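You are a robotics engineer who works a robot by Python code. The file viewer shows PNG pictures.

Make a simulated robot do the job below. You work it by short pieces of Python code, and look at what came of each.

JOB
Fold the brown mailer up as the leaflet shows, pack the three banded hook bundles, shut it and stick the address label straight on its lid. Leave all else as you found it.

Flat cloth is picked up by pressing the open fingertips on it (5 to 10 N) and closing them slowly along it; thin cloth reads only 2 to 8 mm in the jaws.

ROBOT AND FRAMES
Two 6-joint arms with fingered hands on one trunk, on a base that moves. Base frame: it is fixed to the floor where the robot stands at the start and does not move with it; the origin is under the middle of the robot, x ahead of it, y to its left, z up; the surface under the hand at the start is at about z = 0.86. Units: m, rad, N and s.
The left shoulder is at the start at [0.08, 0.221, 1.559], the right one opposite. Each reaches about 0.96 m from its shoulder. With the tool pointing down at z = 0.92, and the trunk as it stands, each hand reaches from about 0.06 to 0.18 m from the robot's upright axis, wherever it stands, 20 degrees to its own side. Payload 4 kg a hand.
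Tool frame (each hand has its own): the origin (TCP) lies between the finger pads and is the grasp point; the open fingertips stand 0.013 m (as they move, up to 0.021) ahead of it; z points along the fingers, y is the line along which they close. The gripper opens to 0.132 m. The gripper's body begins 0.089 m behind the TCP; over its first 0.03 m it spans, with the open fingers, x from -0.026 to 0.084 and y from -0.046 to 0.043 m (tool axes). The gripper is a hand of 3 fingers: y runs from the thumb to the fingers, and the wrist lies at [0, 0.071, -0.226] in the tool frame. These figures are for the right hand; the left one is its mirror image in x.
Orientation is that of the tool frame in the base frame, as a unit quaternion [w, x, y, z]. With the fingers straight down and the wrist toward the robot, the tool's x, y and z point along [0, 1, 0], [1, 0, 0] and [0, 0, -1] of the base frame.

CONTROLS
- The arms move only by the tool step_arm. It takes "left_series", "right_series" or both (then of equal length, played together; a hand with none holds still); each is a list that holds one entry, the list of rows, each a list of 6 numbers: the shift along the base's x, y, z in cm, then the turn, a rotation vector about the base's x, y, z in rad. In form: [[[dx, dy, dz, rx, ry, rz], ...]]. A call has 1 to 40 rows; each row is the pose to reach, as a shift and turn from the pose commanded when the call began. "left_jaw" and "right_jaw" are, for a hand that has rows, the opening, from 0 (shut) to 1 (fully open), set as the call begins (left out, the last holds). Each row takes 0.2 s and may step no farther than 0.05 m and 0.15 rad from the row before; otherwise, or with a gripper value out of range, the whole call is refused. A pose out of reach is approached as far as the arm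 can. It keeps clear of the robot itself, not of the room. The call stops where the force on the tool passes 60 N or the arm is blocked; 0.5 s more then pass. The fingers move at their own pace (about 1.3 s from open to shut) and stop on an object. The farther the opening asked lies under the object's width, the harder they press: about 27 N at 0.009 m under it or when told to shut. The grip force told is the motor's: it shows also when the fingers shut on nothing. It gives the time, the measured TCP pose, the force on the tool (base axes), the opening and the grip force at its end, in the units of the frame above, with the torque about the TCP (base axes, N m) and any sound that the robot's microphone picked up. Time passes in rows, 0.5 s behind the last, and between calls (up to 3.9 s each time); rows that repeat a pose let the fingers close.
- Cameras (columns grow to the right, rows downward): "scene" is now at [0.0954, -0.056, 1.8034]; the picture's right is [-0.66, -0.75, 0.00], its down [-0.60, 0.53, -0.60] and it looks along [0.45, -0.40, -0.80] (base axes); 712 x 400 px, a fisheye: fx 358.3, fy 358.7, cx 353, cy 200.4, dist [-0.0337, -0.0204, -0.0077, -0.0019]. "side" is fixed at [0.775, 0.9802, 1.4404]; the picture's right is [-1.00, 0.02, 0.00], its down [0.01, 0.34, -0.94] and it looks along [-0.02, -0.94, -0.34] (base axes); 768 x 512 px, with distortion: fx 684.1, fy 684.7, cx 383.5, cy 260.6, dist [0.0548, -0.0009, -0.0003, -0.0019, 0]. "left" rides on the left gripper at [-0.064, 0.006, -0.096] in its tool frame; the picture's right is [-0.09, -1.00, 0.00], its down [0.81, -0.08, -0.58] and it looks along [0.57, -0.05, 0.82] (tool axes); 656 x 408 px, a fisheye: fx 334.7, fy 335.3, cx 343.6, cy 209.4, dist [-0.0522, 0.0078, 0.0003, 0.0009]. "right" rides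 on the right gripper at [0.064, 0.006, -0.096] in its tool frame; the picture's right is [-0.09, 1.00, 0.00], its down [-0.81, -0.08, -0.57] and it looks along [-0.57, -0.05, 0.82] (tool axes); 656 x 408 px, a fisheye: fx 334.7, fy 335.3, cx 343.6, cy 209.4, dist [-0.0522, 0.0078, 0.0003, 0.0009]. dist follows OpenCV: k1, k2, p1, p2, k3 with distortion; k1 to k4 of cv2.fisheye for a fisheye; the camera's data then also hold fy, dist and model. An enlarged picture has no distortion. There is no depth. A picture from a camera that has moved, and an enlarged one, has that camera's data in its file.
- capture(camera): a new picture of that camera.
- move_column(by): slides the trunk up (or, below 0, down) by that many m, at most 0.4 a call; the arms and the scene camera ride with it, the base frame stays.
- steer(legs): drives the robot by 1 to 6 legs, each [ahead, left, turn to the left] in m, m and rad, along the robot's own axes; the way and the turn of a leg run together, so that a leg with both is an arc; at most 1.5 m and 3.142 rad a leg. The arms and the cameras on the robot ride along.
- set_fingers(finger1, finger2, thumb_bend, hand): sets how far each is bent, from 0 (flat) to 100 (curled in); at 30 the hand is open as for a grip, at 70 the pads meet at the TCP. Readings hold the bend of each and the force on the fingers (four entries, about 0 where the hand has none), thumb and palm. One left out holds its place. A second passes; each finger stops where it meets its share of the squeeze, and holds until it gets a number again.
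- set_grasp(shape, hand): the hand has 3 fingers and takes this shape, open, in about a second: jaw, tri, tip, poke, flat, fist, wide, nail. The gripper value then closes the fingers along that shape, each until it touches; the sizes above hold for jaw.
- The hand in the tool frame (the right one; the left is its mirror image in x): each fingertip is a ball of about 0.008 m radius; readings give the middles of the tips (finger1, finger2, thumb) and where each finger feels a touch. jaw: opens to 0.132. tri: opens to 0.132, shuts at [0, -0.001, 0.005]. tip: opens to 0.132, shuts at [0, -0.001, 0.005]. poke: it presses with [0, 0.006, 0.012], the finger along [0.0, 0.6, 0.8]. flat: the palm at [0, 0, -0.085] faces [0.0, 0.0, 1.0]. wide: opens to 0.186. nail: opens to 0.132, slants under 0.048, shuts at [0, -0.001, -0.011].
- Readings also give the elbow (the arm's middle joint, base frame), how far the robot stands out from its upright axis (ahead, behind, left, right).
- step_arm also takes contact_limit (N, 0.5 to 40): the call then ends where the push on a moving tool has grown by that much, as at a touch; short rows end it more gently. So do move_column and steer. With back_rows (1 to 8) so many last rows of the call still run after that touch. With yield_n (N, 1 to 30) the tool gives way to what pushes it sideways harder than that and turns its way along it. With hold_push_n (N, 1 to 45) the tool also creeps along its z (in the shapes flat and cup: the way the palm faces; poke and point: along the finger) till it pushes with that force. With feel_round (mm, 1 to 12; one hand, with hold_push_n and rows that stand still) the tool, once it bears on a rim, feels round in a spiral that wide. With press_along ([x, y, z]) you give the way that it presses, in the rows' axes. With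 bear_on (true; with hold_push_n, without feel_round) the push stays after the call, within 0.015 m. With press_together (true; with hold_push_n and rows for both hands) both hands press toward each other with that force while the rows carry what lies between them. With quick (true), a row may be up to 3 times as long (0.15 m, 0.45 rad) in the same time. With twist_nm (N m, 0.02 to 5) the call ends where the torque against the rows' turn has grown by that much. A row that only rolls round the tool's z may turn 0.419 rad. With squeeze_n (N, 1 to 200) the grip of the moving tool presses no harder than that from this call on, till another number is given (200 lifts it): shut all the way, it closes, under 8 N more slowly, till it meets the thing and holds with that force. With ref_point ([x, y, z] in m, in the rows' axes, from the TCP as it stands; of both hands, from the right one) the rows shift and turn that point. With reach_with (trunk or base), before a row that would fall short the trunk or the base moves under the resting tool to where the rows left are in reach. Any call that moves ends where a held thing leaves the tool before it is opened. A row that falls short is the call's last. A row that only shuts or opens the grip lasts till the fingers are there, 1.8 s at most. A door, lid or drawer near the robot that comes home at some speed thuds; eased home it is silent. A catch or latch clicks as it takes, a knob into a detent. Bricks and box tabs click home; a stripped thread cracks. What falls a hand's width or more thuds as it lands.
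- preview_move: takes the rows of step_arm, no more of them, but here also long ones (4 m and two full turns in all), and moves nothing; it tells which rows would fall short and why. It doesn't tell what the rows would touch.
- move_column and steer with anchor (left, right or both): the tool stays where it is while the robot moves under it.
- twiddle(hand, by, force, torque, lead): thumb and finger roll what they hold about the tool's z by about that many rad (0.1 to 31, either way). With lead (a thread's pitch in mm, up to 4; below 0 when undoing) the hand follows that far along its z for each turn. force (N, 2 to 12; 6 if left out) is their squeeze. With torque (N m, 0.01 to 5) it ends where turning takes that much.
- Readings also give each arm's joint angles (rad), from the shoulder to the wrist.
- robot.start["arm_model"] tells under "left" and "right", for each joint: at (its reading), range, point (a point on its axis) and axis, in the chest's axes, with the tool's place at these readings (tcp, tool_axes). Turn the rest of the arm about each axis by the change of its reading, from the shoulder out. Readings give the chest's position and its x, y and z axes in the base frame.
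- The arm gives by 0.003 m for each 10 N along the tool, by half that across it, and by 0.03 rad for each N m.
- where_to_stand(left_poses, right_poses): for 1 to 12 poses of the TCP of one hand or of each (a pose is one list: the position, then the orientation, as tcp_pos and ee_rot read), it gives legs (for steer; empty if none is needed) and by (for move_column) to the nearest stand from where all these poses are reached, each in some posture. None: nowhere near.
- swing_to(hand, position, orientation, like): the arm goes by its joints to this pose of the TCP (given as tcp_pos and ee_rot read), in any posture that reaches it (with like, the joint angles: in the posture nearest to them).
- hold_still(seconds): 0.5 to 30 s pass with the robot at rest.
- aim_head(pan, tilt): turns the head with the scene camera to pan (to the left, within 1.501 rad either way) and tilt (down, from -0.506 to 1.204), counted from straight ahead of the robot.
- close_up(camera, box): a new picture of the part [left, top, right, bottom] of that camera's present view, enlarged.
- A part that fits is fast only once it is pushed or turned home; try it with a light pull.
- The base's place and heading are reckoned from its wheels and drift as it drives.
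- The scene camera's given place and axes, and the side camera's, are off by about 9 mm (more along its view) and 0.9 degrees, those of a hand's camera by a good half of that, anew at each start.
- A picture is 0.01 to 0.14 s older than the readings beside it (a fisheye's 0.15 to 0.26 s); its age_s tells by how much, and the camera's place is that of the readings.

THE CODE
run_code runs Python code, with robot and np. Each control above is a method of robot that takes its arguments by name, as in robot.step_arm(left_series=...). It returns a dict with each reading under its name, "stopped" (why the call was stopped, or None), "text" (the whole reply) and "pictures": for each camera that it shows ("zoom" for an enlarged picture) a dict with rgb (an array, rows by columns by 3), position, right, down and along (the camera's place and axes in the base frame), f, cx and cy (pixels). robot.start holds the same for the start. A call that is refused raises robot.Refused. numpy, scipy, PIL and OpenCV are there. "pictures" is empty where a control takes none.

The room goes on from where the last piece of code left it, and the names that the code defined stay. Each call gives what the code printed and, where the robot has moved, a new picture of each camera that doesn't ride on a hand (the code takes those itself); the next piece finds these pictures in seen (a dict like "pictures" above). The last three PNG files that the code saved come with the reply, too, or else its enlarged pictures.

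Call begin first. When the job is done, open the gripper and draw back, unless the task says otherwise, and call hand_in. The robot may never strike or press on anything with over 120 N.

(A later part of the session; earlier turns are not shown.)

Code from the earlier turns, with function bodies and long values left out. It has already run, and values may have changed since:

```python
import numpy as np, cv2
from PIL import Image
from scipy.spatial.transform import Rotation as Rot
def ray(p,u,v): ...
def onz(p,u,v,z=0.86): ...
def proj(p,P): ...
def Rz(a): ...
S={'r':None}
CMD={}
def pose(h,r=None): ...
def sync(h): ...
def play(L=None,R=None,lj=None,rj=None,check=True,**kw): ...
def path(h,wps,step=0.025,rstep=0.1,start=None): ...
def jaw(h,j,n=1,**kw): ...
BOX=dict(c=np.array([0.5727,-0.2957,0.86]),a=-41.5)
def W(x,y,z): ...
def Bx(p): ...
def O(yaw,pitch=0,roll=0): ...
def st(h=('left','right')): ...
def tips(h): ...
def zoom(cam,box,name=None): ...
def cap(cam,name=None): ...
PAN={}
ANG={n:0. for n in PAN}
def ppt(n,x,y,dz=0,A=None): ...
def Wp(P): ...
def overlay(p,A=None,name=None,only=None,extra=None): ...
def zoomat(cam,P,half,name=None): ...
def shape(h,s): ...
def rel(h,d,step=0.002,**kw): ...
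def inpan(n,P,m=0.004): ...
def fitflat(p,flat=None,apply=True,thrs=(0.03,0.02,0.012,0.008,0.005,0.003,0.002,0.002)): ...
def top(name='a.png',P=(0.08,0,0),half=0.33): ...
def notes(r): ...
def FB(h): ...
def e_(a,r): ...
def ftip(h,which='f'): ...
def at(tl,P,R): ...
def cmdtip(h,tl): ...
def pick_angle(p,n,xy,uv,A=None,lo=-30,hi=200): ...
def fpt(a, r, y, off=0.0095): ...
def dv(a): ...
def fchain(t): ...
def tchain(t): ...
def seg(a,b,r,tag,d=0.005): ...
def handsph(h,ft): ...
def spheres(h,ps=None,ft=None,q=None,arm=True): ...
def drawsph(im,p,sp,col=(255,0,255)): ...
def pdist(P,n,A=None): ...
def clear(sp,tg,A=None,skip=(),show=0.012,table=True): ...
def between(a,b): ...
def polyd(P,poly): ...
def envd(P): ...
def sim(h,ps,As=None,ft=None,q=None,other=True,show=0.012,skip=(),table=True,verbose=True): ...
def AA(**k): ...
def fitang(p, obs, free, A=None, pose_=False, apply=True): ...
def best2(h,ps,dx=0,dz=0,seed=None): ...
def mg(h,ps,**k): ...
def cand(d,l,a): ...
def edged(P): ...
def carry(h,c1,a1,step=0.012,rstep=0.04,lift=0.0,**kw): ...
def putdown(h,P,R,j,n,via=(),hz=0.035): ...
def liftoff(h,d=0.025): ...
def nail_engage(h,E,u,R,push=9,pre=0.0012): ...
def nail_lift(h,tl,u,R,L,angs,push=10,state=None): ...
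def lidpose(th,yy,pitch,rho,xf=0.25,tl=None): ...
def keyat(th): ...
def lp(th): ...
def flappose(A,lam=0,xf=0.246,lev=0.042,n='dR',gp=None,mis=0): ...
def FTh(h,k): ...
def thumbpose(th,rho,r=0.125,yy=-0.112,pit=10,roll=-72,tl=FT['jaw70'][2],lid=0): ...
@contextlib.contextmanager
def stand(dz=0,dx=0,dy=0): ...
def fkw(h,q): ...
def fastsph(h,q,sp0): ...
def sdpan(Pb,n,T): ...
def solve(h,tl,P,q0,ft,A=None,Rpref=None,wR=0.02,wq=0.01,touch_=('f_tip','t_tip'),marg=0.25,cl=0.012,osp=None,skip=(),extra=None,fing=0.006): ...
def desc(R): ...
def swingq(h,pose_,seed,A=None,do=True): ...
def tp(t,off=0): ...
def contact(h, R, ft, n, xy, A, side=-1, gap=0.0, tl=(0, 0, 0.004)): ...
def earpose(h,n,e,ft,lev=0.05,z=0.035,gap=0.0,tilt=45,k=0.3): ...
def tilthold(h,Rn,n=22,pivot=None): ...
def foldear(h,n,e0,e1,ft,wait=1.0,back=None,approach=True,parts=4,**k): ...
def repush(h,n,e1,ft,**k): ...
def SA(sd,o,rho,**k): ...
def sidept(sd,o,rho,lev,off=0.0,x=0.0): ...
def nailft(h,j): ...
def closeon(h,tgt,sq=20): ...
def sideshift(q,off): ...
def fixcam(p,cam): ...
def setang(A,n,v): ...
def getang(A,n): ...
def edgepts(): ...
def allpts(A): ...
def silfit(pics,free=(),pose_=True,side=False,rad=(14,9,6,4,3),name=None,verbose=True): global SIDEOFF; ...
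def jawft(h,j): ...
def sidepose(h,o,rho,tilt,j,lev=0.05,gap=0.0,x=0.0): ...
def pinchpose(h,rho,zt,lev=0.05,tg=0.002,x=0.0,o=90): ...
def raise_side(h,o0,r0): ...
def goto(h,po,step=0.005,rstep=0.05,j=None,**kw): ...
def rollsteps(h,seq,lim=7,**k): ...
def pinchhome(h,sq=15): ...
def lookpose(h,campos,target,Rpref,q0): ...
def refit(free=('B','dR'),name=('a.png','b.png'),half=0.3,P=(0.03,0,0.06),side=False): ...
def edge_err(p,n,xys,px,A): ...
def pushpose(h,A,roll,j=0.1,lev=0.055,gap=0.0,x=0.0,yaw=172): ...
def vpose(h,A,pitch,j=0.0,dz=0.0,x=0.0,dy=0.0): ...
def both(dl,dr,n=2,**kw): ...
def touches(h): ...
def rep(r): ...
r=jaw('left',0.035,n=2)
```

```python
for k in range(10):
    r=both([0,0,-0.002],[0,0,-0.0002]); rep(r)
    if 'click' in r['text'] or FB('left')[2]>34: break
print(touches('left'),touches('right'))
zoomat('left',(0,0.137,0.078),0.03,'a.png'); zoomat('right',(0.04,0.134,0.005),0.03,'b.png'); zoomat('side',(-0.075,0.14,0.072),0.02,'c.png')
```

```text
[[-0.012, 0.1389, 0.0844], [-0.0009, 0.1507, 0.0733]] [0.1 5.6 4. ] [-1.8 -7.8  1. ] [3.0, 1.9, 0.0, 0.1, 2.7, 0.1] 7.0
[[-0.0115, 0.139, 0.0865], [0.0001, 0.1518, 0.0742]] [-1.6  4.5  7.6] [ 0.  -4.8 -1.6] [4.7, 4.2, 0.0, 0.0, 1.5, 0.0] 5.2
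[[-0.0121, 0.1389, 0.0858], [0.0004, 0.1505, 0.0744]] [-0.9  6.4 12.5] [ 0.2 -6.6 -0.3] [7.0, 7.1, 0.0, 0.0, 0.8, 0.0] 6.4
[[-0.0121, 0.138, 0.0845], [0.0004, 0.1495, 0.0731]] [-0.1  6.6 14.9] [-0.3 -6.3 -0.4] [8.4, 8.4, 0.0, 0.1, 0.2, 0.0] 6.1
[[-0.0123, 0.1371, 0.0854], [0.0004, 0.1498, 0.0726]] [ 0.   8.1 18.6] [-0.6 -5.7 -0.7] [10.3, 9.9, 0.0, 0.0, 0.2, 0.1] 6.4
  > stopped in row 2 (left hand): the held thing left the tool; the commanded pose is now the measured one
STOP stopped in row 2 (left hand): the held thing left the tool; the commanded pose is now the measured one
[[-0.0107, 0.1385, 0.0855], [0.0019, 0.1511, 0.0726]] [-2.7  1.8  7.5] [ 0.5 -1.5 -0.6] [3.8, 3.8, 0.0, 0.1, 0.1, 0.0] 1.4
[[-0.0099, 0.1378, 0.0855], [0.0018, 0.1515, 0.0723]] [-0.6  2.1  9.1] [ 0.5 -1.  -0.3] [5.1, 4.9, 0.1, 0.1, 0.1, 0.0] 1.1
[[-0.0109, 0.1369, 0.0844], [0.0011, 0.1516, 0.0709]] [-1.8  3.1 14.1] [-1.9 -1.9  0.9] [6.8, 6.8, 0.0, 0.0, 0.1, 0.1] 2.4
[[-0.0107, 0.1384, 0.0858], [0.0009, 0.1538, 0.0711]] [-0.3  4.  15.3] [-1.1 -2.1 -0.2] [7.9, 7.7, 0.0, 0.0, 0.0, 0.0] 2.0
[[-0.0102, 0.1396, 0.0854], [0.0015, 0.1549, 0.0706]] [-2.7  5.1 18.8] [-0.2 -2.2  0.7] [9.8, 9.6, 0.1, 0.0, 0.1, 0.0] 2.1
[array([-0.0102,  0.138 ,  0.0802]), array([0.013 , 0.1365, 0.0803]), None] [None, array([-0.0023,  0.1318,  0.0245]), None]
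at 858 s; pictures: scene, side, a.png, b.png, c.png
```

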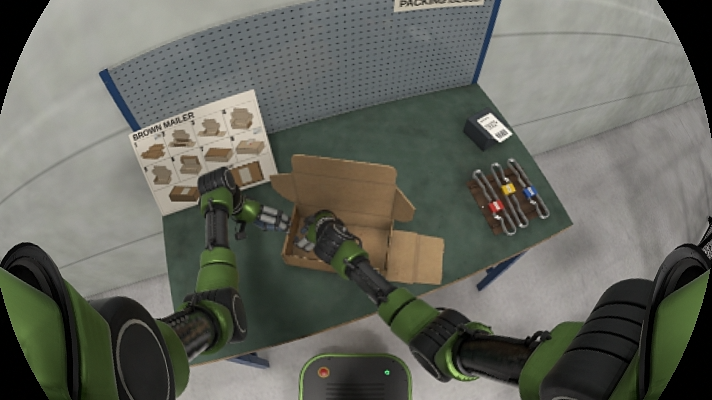

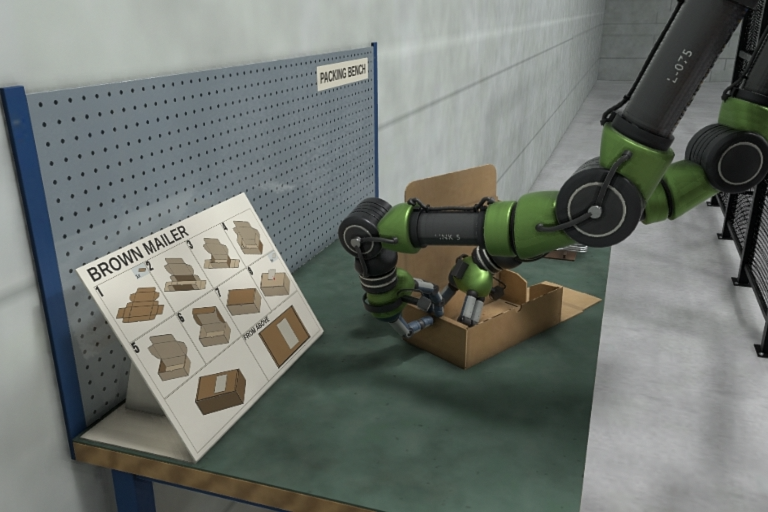

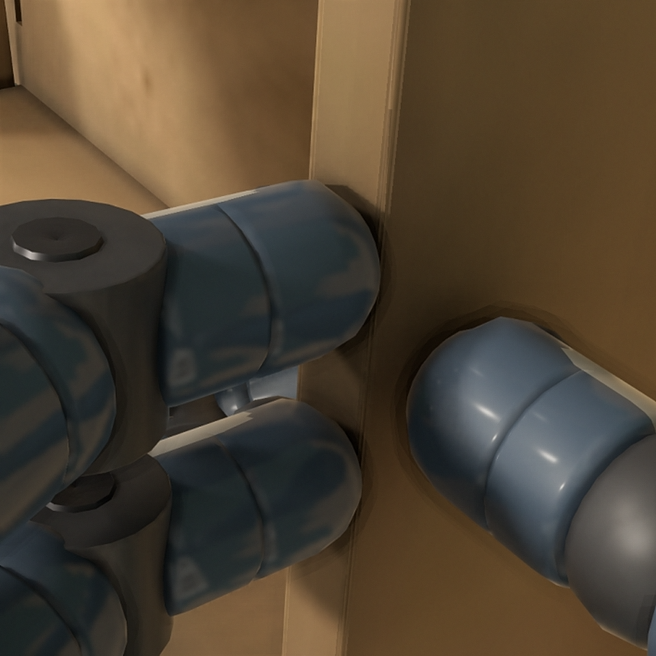

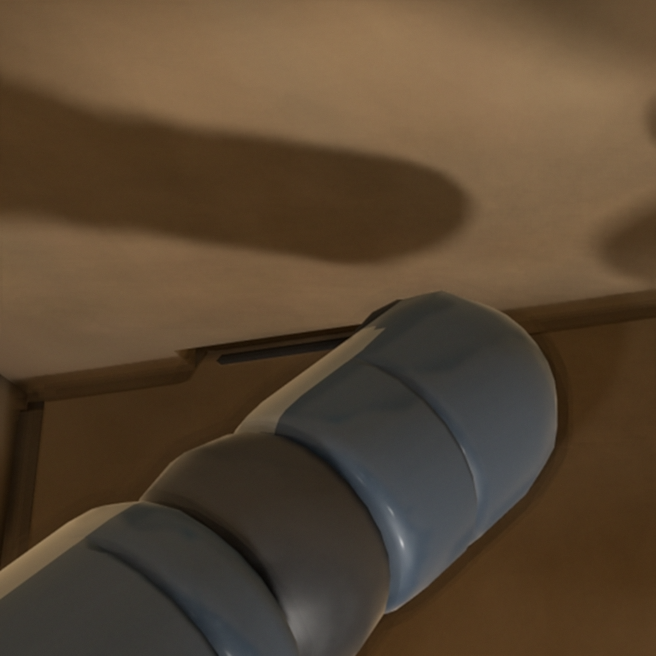

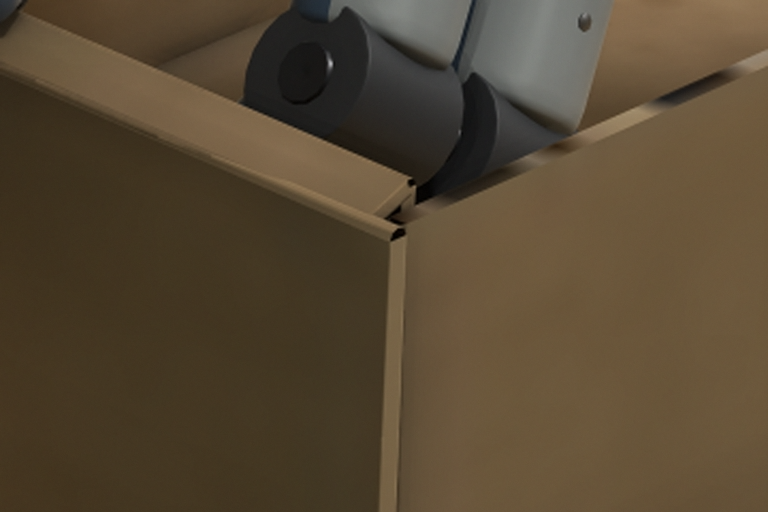

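```python
def rollabout(h,deg,Pc,axis=(1,0,0),d=(0,0,0),n=2,**kw):
    p,R=CMD[h]; Rb=Rz(BOX['a']); ax=Rb@np.array(axis,float); off=p-pose(h)[0]; C=W(*Pc)+off; ps=[]
    for k in range(n):
        Q=Rot.from_rotvec(ax*np.radians(deg)*(k+1)/n).as_matrix(); ps.append((C+Q@(p-C)+Rb@np.array(d,float)*(k+1)/n,Q@R))
    return play(L=ps,**kw) if h=='left' else play(R=ps,**kw)
print(Rz(BOX['a']).T@CMD['left'][1][:,2])
for k in range(4):
    t=tips('left')[:2].mean(0); r=rollabout('left',6,(0,t[1],0.080)); rep(r); print(Rz(BOX['a']).T@CMD['left'][1][:,2],touches('left')[:2])
    if 'click' in r['text']: break
```

```text
[ 0.0013 -0.7989 -0.6015]
[[-0.0091, 0.1392, 0.0856], [0.0025, 0.156, 0.0726]] [-3.6  2.5 18. ] [-0.4 -1.  -0.9] [10.9, 9.6, 0.1, 0.0, 0.0, 0.0] 1.4
[ 0.0013 -0.7316 -0.6817] [array([-0.0092,  0.1363,  0.0804]), array([0.0133, 0.136 , 0.0783])]
[[-0.01, 0.1378, 0.0859], [0.0013, 0.1547, 0.0752]] [-4.9  4.7 21.8] [ 0.  -2.3  0.5] [12.0, 12.2, 0.0, 0.0, 0.0, 0.1] 2.3
[ 0.0013 -0.6564 -0.7544] [array([-0.0109,  0.1349,  0.0796]), array([0.0121, 0.1343, 0.0799])]
[[-0.0094, 0.1378, 0.0863], [0.0021, 0.1547, 0.0768]] [-4.4  3.5 22.4] [ 0.4 -1.4  1.2] [12.8, 12.4, 0.1, 0.1, 0.0, 0.0] 1.6
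[ 0.0013 -0.5739 -0.8189] [array([-0.0118,  0.1338,  0.0789]), array([0.0109, 0.1344, 0.08  ])]
[[-0.0098, 0.1361, 0.0865], [0.002, 0.1536, 0.0793]] [-4.6  1.3 23.5] [ 0.7 -0.7  0.4] [12.8, 11.9, 0.0, 0.0, 0.0, 0.0] 0.8
[ 0.0013 -0.4852 -0.8744] [array([-0.0115,  0.1338,  0.0785]), array([0.0117, 0.1345, 0.0791])]
at 861 s; pictures: scene, side
```

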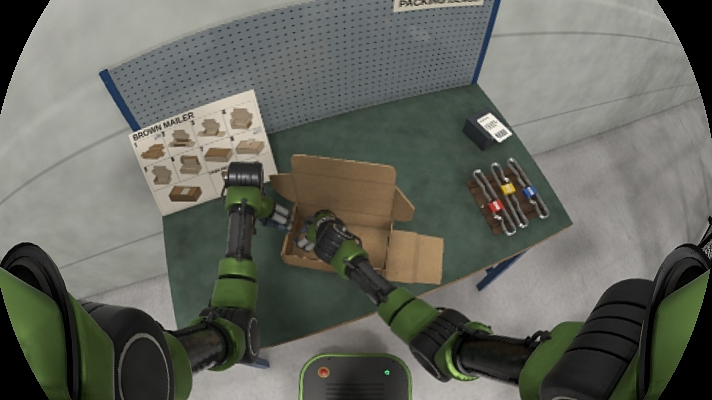

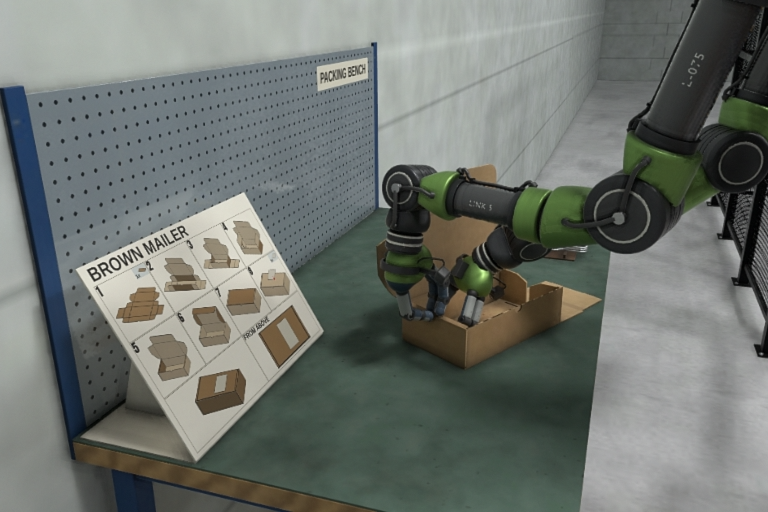

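```python
zoomat('right',(0.04,0.134,0.005),0.03,'a.png')
r=both([0,0,0],[0,0.001,0]); rep(r)
for k in range(8):
    r=both([0,0,-0.0015],[0,0,-0.0002]); rep(r)
    if 'click' in r['text'] or FB('left')[2]>37 or r['stopped']: break
print(touches('left'),touches('right'))
zoomat('right',(0.04,0.134,0.005),0.03,'b.png'); zoomat('side',(-0.075,0.14,0.072),0.02,'c.png')
```

```text
[[-0.0098, 0.1358, 0.0865], [0.002, 0.1533, 0.0793]] [-5.2  2.1 22.7] [ 0.1 -2.9 -0.5] [12.3, 12.2, 0.0, 0.1, 0.1, 0.0] 2.6
[[-0.0098, 0.1356, 0.0864], [0.002, 0.1532, 0.0792]] [-4.8  1.4 27. ] [-1.5 -3.2  1.3] [14.2, 13.8, 0.1, 0.0, 0.1, 0.0] 2.5
[[-0.0097, 0.1358, 0.0864], [0.002, 0.1533, 0.0792]] [-4.3  0.7 28.2] [-1.3 -3.5  1.6] [14.6, 15.3, 0.0, 0.1, 0.0, 0.1] 2.8
[[-0.0095, 0.1353, 0.0868], [0.0021, 0.1541, 0.0788]] [-4.9  0.5 33.5] [ 0.8 -3.1 -0.8] [16.7, 17.9, 0.1, 0.0, 0.1, 0.0] 2.5
[[-0.009, 0.1352, 0.0877], [0.0031, 0.1536, 0.0801]] [-3.5  2.  35.4] [-0.6 -4.6  1.5] [19.3, 19.0, 0.0, 0.1, 0.1, 0.1] 4.1
[[-0.0108, 0.1353, 0.0865], [0.0022, 0.1473, 0.0846]] [-6.2 -1.5 40. ] [ 0.5 -3.7 -0.8] [22.7, 21.4, 0.0, 0.0, 2.3, 0.0] 3.9
[array([-0.0108,  0.1338,  0.0802]), array([0.0092, 0.1324, 0.0789]), array([0.    , 0.142 , 0.0766])] [None, array([-0.001 ,  0.1325,  0.0232]), None]
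at 867 s; pictures: scene, side, a.png, b.png, c.png
```

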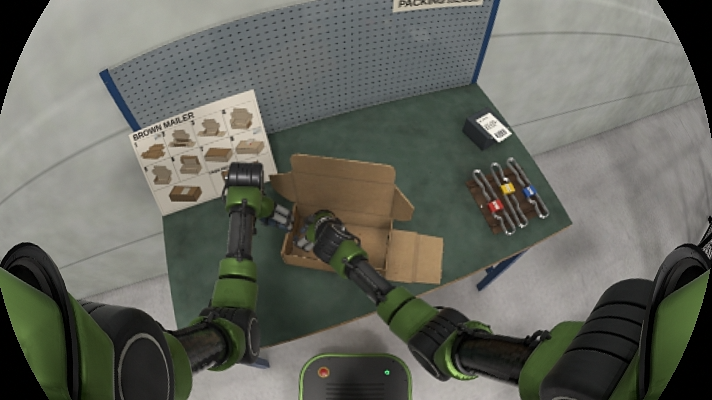

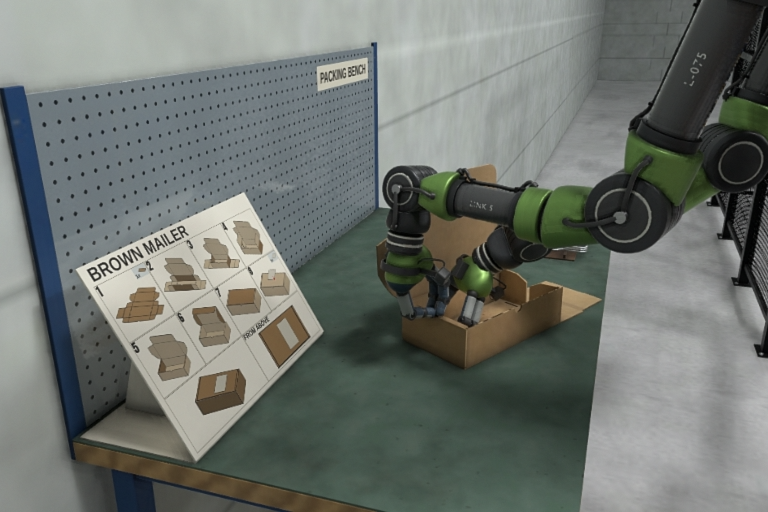

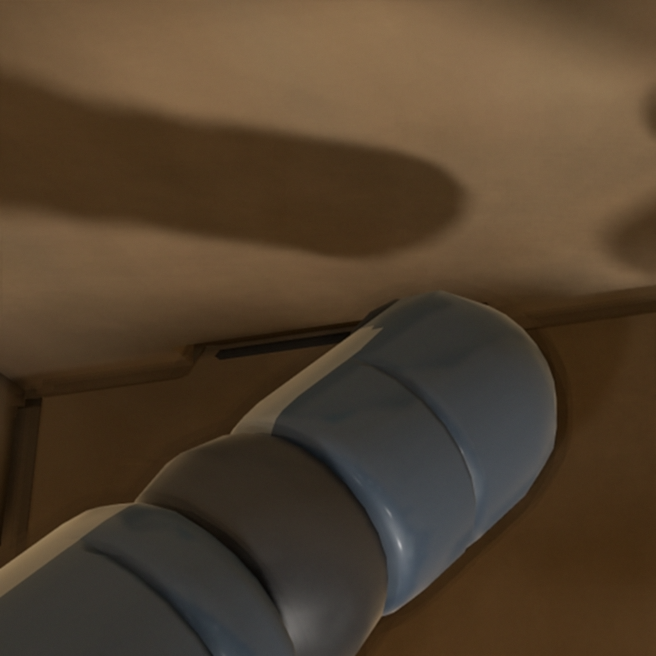

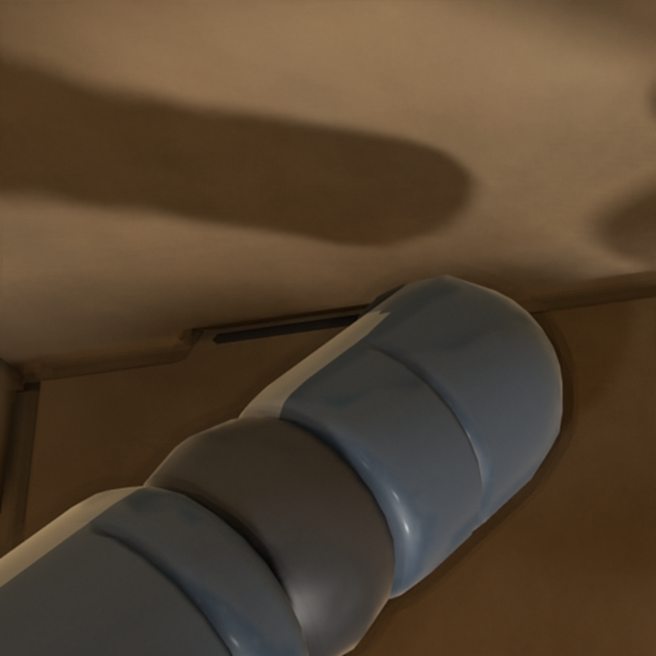

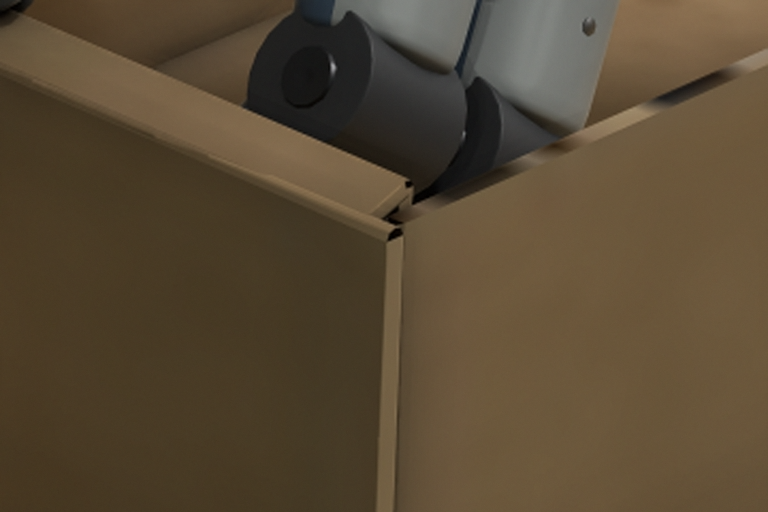

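```python
for k in ('base','F','oL','sL','iL','eFL','eBL'): print(k,PAN[k][:3],PAN[k][3][:,:2].round(4).tolist())
pa=zoomat('scene',(0,-0.275,0.0),0.07,'a.png')
pb=zoomat('scene',(0,-0.135,0.0),0.07,'b.png')
pc=zoom('right',[200,130,560,230],'c.png')
```

```text
base (None, (0, 0, 0.0015), (0, 0, 1)) [[-0.0765, -0.1405], [0.0765, -0.1405], [0.0765, 0.1405], [-0.0765, 0.1405]]
F ('base', (-0.0765, 0, 0.0015), (0, 1, 0)) [[-0.0765, -0.138], [-0.1515, -0.138], [-0.1515, 0.138], [-0.0765, 0.138]]
oL ('base', (0, 0.1405, 0.0015), (1, 0, 0)) [[-0.078, 0.1405], [-0.078, 0.216], [0.078, 0.216], [0.078, 0.1405]]
sL ('oL', (0, 0.216, 0.0015), (1, 0, 0)) [[-0.074, 0.216], [-0.074, 0.2222], [0.074, 0.2222], [0.074, 0.216]]
iL ('sL', (0, 0.2222, 0.0015), (1, 0, 0)) [[-0.074, 0.2222], [-0.071, 0.296], [0.071, 0.296], [0.074, 0.2222]]
eFL ('F', (0, 0.1377, 0.0015), (1, 0, 0)) [[-0.08, 0.138], [-0.08, 0.207], [-0.084, 0.21], [-0.133, 0.21], [-0.146, 0.185], [-0.149, 0.138]]
eBL ('B', (0, 0.1377, 0.0015), (1, 0, 0)) [[0.08, 0.138], [0.08, 0.207], [0.084, 0.21], [0.133, 0.21], [0.146, 0.185], [0.149, 0.138]]
at 867 s; pictures: a.png, b.png, c.png
```

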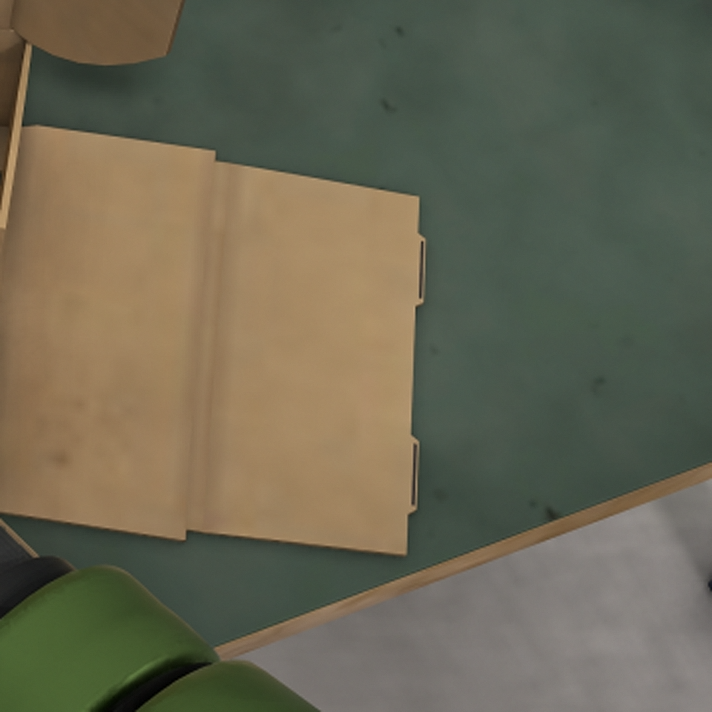

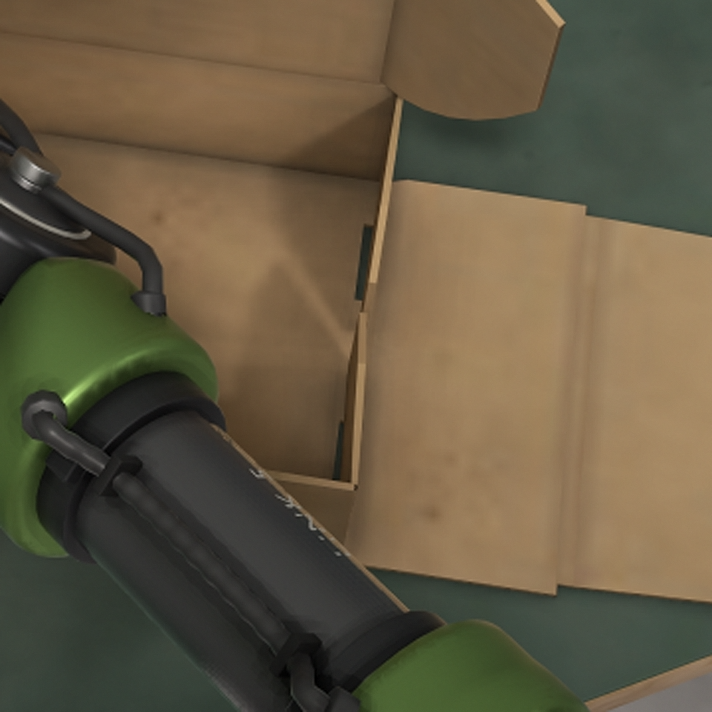

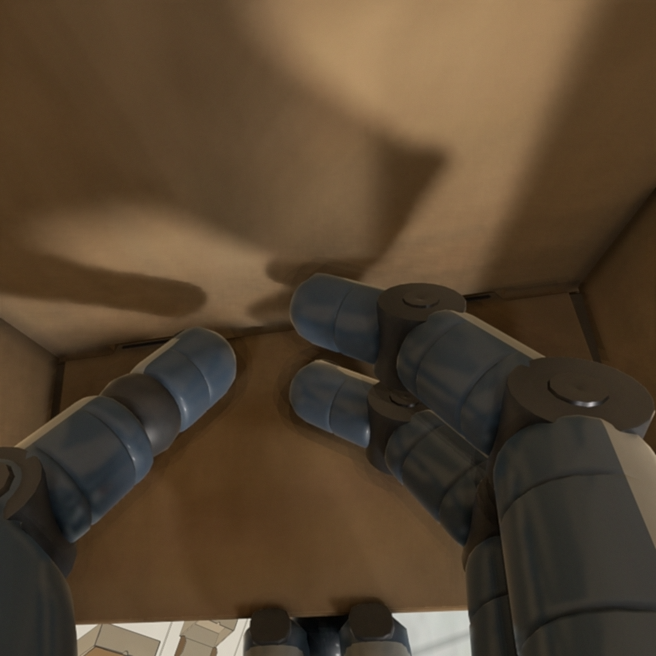

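```python
pz=zoomat('right',(0.06,0.134,0.004),0.016,'a.png'); pf=zoomat('right',(-0.06,0.134,0.004),0.016,'b.png')
def ony(p,u,v,y):
    o=Bx(p['position']); d=Rz(BOX['a']).T@np.ravel(ray(p,u,v)); return o+d*(y-o[1])/d[1]
print(Bx(pz['position']))
ps_=zoomat('side',(-0.075,0.14,0.072),0.012)
im=np.asarray(ps_['rgb']).copy()
for sL,col in ((90,(0,255,255)),(72,(255,0,0))):
    A=AA(oL=90,sL=sL,iL=180-sL)
    P=[ppt('oL',-0.078,0.2,-0.0015,A),ppt('oL',-0.078,0.216,-0.0015,A),ppt('sL',-0.074,0.216,-0.0015,A),ppt('sL',-0.074,0.2222,-0.0015,A),ppt('sL',-0.05,0.2222,-0.0015,A)]
    uv=proj(ps_,Wp(np.array(P))); cv2.polylines(im,[np.round(uv*16).astype(np.int32)],False,col,1,cv2.LINE_AA,4)
Image.fromarray(im).save('c.png')
```

```text
[-0.0102  0.0015  0.0691]
at 867 s; pictures: a.png, b.png, c.png
```

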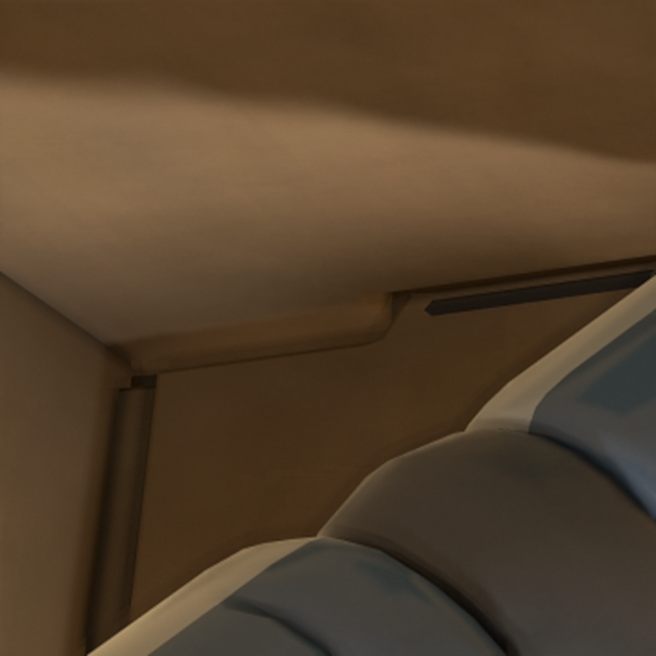

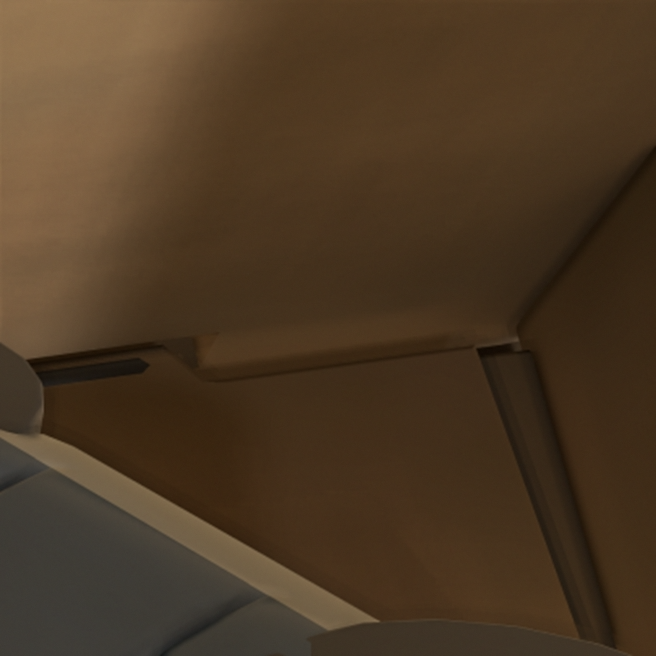

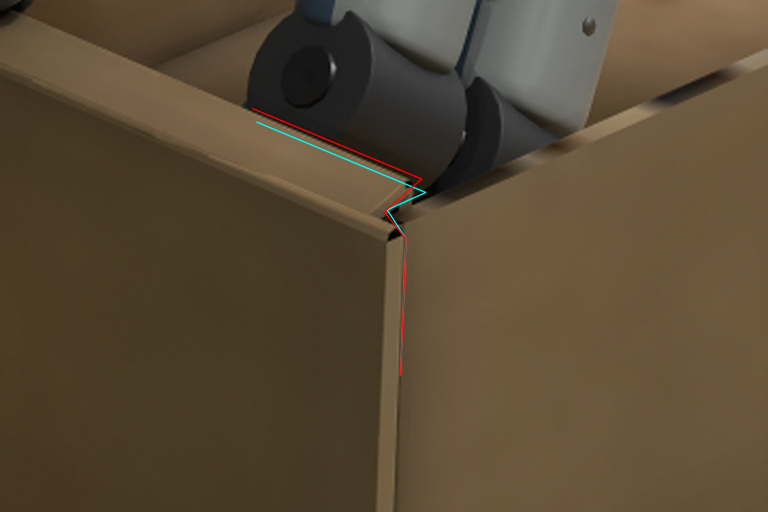

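```python
def ony(p,u,v,y):
    o,d=ray(p,u,v); o=Bx(o); d=Rz(BOX['a']).T@d; return o+d*(y-o[1])/d[1]
def onzb(p,u,v,z): return Bx(onz(p,u,v,BOX['c'][2]+z))
np.set_printoptions(precision=4,suppress=True)
print('rear slot near corner',onzb(pz,392,293,0.003),' edge further',onzb(pz,640,258,0.003))
print('front slot near corner',onzb(pf,215,333,0.003),' edge further',onzb(pf,60,355,0.003))
print('corner base/back',onzb(pz,110,345,0.003),'base/front',onzb(pf,515,330,0.003))
for y in (0.1315,0.1325,0.1335,0.1345):
    print(y,'strip tip',ony(pz,427,309,y),ony(pf,148,366,y),'shoulder',ony(pz,383,343,y),ony(pz,158,373,y),ony(pf,205,380,y),ony(pf,477,348,y))
print(touches('right'),touches('left'))
```

```text
rear slot near corner [0.055  0.1307 0.003 ]  edge further [0.0386 0.1309 0.003 ]
front slot near corner [-0.0546  0.1318  0.003 ]  edge further [-0.0456  0.1317  0.003 ]
corner base/back [0.0755 0.1323 0.003 ] base/front [-0.0734  0.1373  0.003 ]
0.1315 strip tip [0.053  0.1315 0.0041] [-0.0504  0.1315  0.0047] shoulder [0.0559 0.1315 0.006 ] [0.0714 0.1315 0.0059] [-0.0533  0.1315  0.0062] [-0.0685  0.1315  0.0066]
0.1325 strip tip [0.0535 0.1325 0.0036] [-0.0507  0.1325  0.0042] shoulder [0.0564 0.1325 0.0055] [0.0721 0.1325 0.0054] [-0.0537  0.1325  0.0057] [-0.0689  0.1325  0.0062]
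0.1335 strip tip [0.0539 0.1335 0.0031] [-0.051   0.1335  0.0037] shoulder [0.0569 0.1335 0.005 ] [0.0727 0.1335 0.0049] [-0.054   0.1335  0.0052] [-0.0694  0.1335  0.0057]
0.1345 strip tip [0.0544 0.1345 0.0026] [-0.0513  0.1345  0.0032] shoulder [0.0574 0.1345 0.0045] [0.0733 0.1345 0.0044] [-0.0543  0.1345  0.0048] [-0.0698  0.1345  0.0052]
[None, array([-0.001 ,  0.1325,  0.0232]), None] [array([-0.0108,  0.1338,  0.0802]), array([0.0092, 0.1324, 0.0789]), array([0.    , 0.142 , 0.0766])]
at 867 s; pictures: none, as the robot has not moved
```

```python
def tabshot(n=None):
    p=zoomat('right',(0.055,0.134,0.004),0.012); return np.asarray(p['rgb'])[200:460]
ims=[tabshot()]
r=both([-0.002,0.0005,0.002],[0,0,0]); rep(r)
r=both([-0.002,0,0],[0,0,0]); rep(r); ims.append(tabshot())
r=both([0,0,0],[0,0.002,0]); rep(r)
r=both([0,0,0],[0,0.002,0]); rep(r); ims.append(tabshot())
Image.fromarray(np.vstack(ims)).save('a.png')
```

```text
[[-0.0108, 0.1355, 0.0866], [0.0022, 0.1474, 0.0847]] [-3.2 -1.1 37.2] [ 0.6 -3.3  0.3] [21.8, 19.4, 0.1, 0.0, 0.8, 0.0] 3.9
  > stopped in row 2 (left hand): the held thing left the tool; the commanded pose is now the measured one
STOP stopped in row 2 (left hand): the held thing left the tool; the commanded pose is now the measured one
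[[-0.008, 0.1393, 0.086], [0.0028, 0.1507, 0.0852]] [-1.2 -3.1  9.5] [-0.3 -0.9  1. ] [5.7, 4.7, 0.0, 0.1, 1.7, 0.0] 1.2
[[-0.0079, 0.1391, 0.0862], [0.0028, 0.1508, 0.085]] [-0.  -0.6  9.3] [-0.8 -2.5 -0.3] [4.3, 0.6, 0.1, 0.1, 5.2, 0.0] 2.4
  > stopped in row 2 (left hand): the held thing left the tool; the commanded pose is now the measured one
STOP stopped in row 2 (left hand): the held thing left the tool; the commanded pose is now the measured one
[[-0.0091, 0.1394, 0.089], [0.0043, 0.158, 0.0794]] [0.7 1.7 2.4] [-1.5 -2.5 -0.9] [2.0, 0.9, 0.0, 0.0, 0.1, 0.1] 2.3
at 871 s; pictures: scene, side, a.png
```

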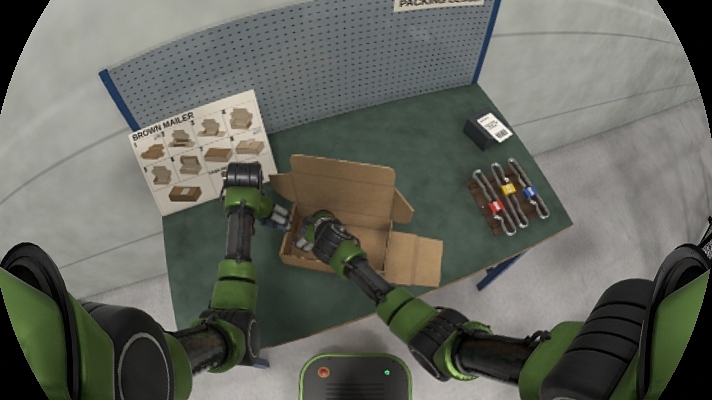

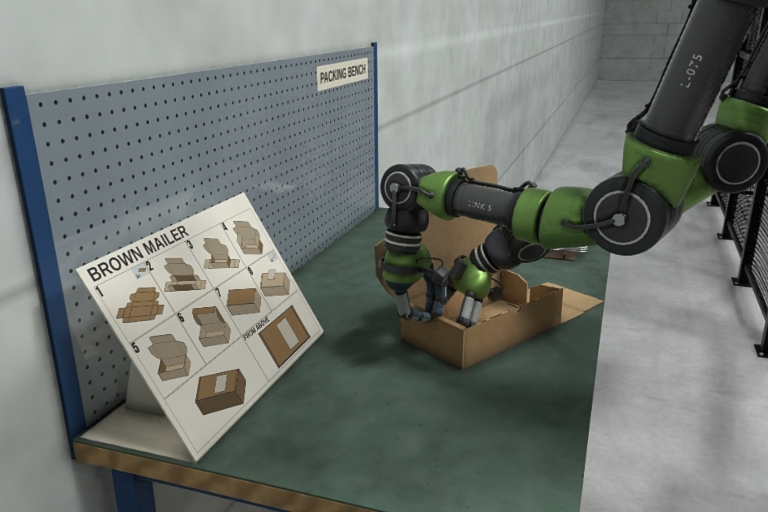

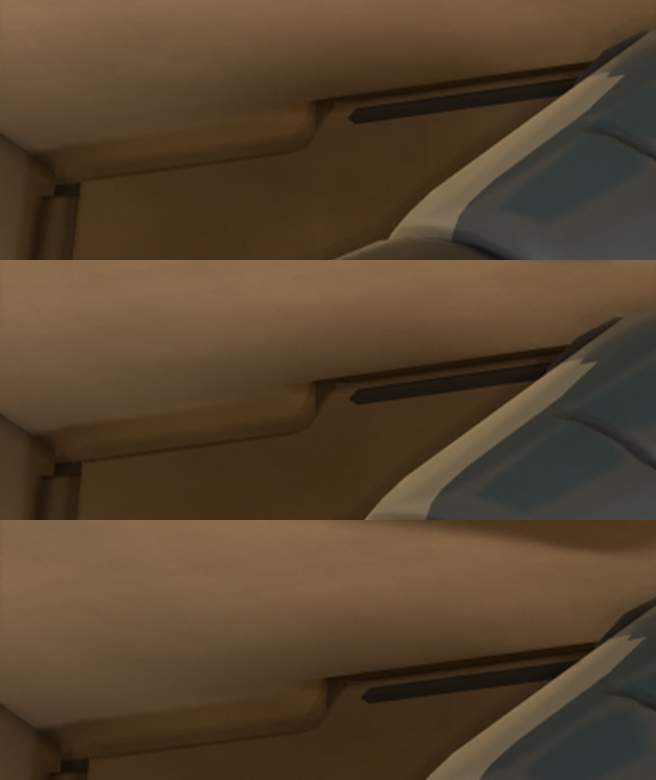

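```python
BOX['c']=W(0,0.003,0)
ims=[tabshot()]
r=both([0,0,-0.003],[0,0,0]); rep(r)
for k in range(3):
    r=both([0,0,0],[0,-0.002,0]); rep(r)
ims.append(tabshot())
for k in range(2):
    r=both([0,0,0.003],[0,0,0]); rep(r)
ims.append(tabshot())
Image.fromarray(np.vstack(ims)).save('a.png'); cap('right','b.png')
```

```text
[[-0.0082, 0.135, 0.0864], [0.0048, 0.1554, 0.0779]] [0.1 0.2 9.3] [-0.4 -0.6 -1.5] [7.1, 1.8, 0.1, 0.1, 0.0, 0.0] 0.7
[[-0.0087, 0.1354, 0.0876], [0.0048, 0.1548, 0.0779]] [-0.3 -0.4  9. ] [-0.3 -0.2  0.3] [5.5, 3.7, 0.0, 0.0, 0.1, 0.0] 0.0
[[-0.0087, 0.1355, 0.0876], [0.0049, 0.1549, 0.0779]] [-0.5 -0.4  8.9] [0.3 0.2 0. ] [5.4, 4.0, 0.1, 0.0, 0.0, 0.1] 0.1
[[-0.0087, 0.1354, 0.0876], [0.0048, 0.1548, 0.0779]] [0.1 0.3 9.6] [ 0.7  0.3 -0.5] [5.2, 4.2, 0.0, 0.1, 0.0, 0.0] 0.1
[[-0.0087, 0.135, 0.0876], [0.0049, 0.1543, 0.0779]] [-1.2 -0.   5.2] [-0.9 -0.8 -0.5] [2.4, 2.3, 0.0, 0.0, 0.0, 0.1] 0.0
[[-0.0092, 0.1362, 0.0903], [0.0043, 0.1557, 0.0807]] [-0.7  0.1 -0.1] [0.4 0.5 1.2] [0.0, 0.0, 0.0, 0.0, 0.0, 0.0] 0.0
at 877 s; pictures: scene, side, a.png, b.png
```

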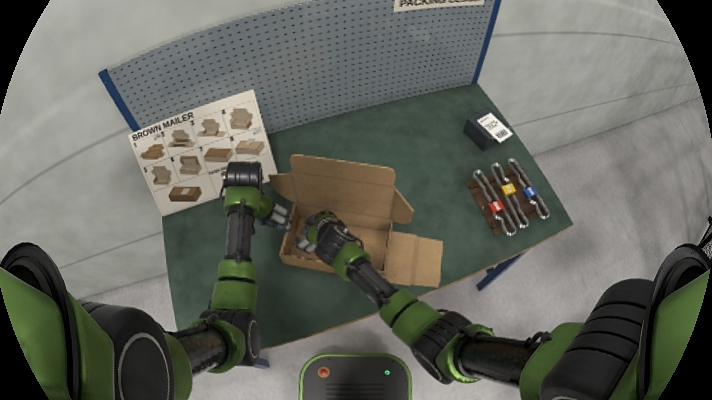

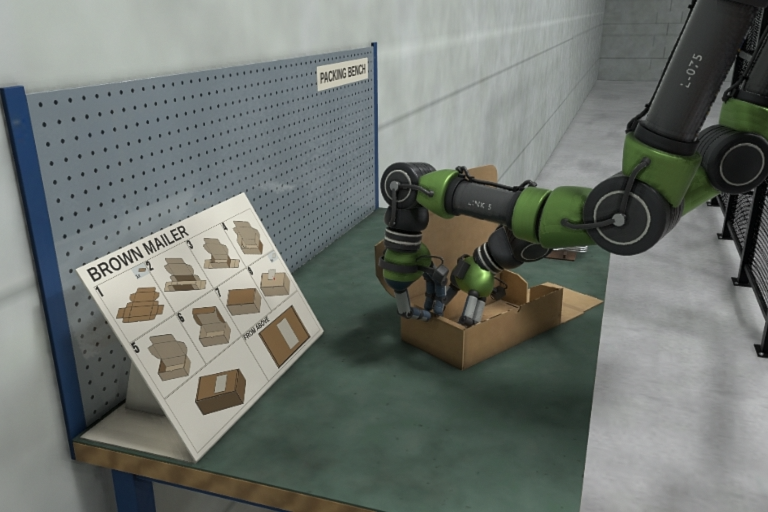

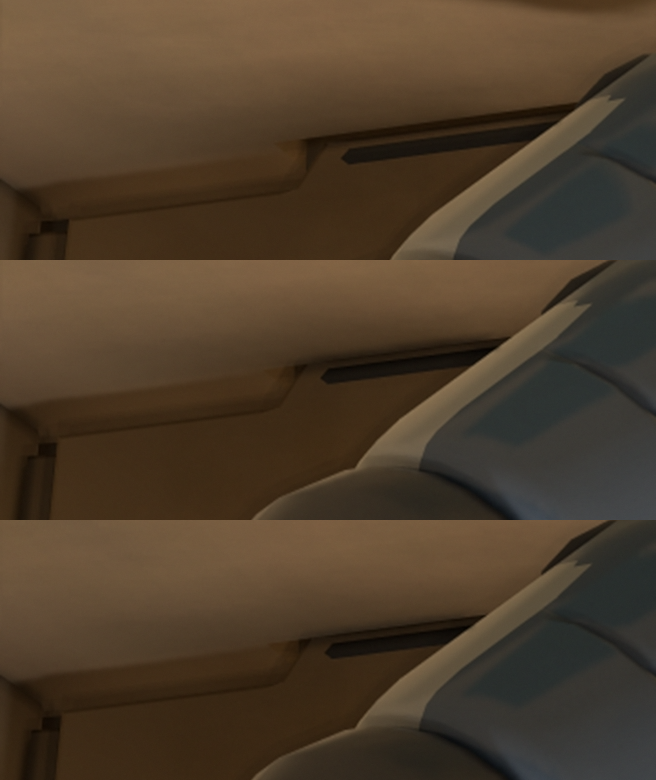

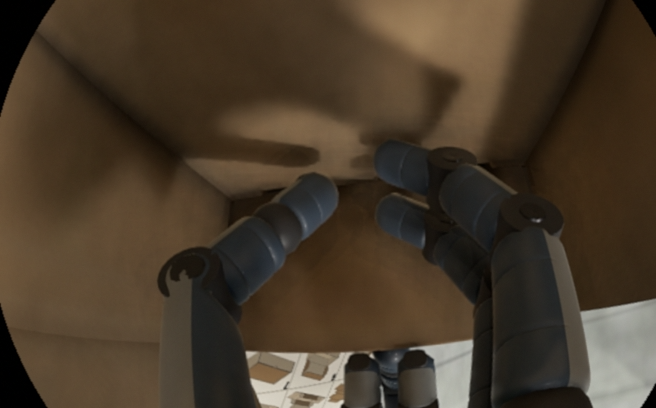

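```python
ANG.update(oL=90,sL=72,iL=107.5)
sync('left'); sync('right')
ps=path('right',[(W(0.0,0.03,0.05),O(170,0,-30))],step=0.015); sim('right',ps); play(R=ps,contact_limit=4)
p,R=CMD['left']
ps=path('left',[(p+[0,0,0.025],R),(W(-0.035,0.143,0.105),O(-90,0))],step=0.015); 
if sim('left',ps,ft=jawft('left',0.5)) is not None: play(L=ps,lj=0.5,contact_limit=4)
st()
cap('left','a.png'); zoomat('left',(-0.073,0.134,0.077),0.012,'b.png'); zoomat('left',(0.075,0.134,0.077),0.02,'c.png')
```

```text
right n 6 margin 1.14 other (40, 'f_mid', 'f_tip', 0) | base/f_tip:8@0 table/f_tip:11@0
left n 8 margin 0.29 other (54, 'f_mid', 'f_prox', 7) | 
left B [-0.0352  0.1412  0.1052] cmd-meas [ 0.0002  0.0018 -0.0002] F_B [-0.3 -0.5  0.1] op 0.0659 g 0.0 ff [0.0, 0.0, 0.1, 0.0, 0.1, 0.0]
right B [0.0019 0.0279 0.0498] cmd-meas [-0.0019  0.0021  0.0002] F_B [ 0.  -0.3  0.2] op 0.0135 g 0.1 ff [0.0, 0.1, 0.1, 0.0, 0.1, 0.0]
at 884 s; pictures: scene, side, a.png, b.png, c.png
```

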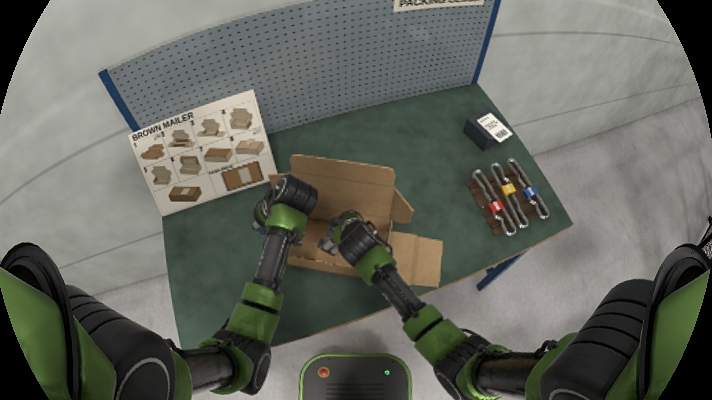

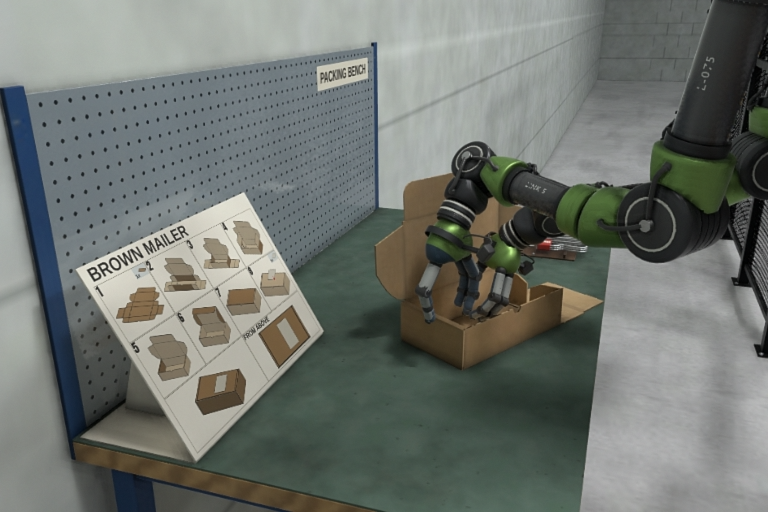

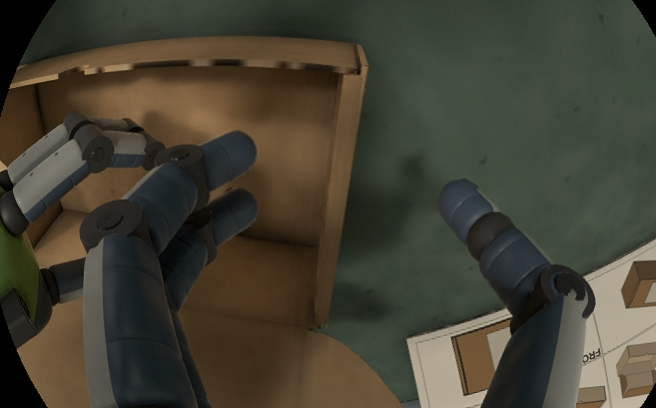

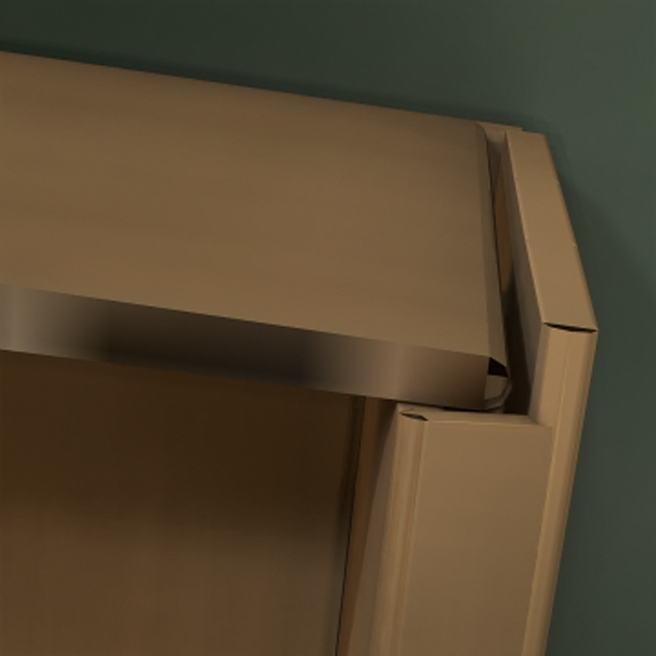

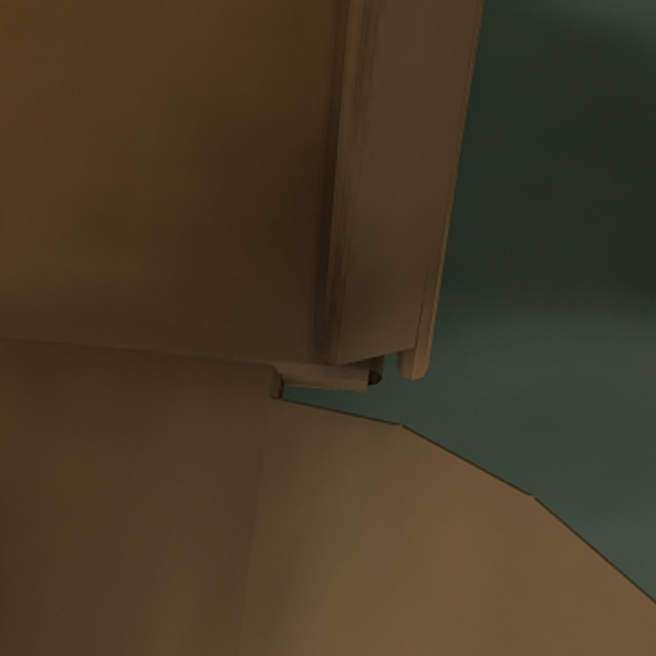

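```python
ANG.update(oL=89,iL=108)
p1,p2=refit(free=('B','lid','dR'))
p3=cap('left'); overlay(p3,name='c.png',only=('F','oL','sL','B'))
```

```text
fit {'B': 87.5, 'lid': -1.1, 'dR': 38.2} shift mm [-1.3  0.3] turn -1.75 side [-0. -0. -0.] [(157, 0.27), (243, 0.25)]
{'c': array([ 0.5666, -0.2087,  0.8598]), 'a': np.float64(-50.56175878291828)}
at 884 s; pictures: a.png, b.png, c.png
```

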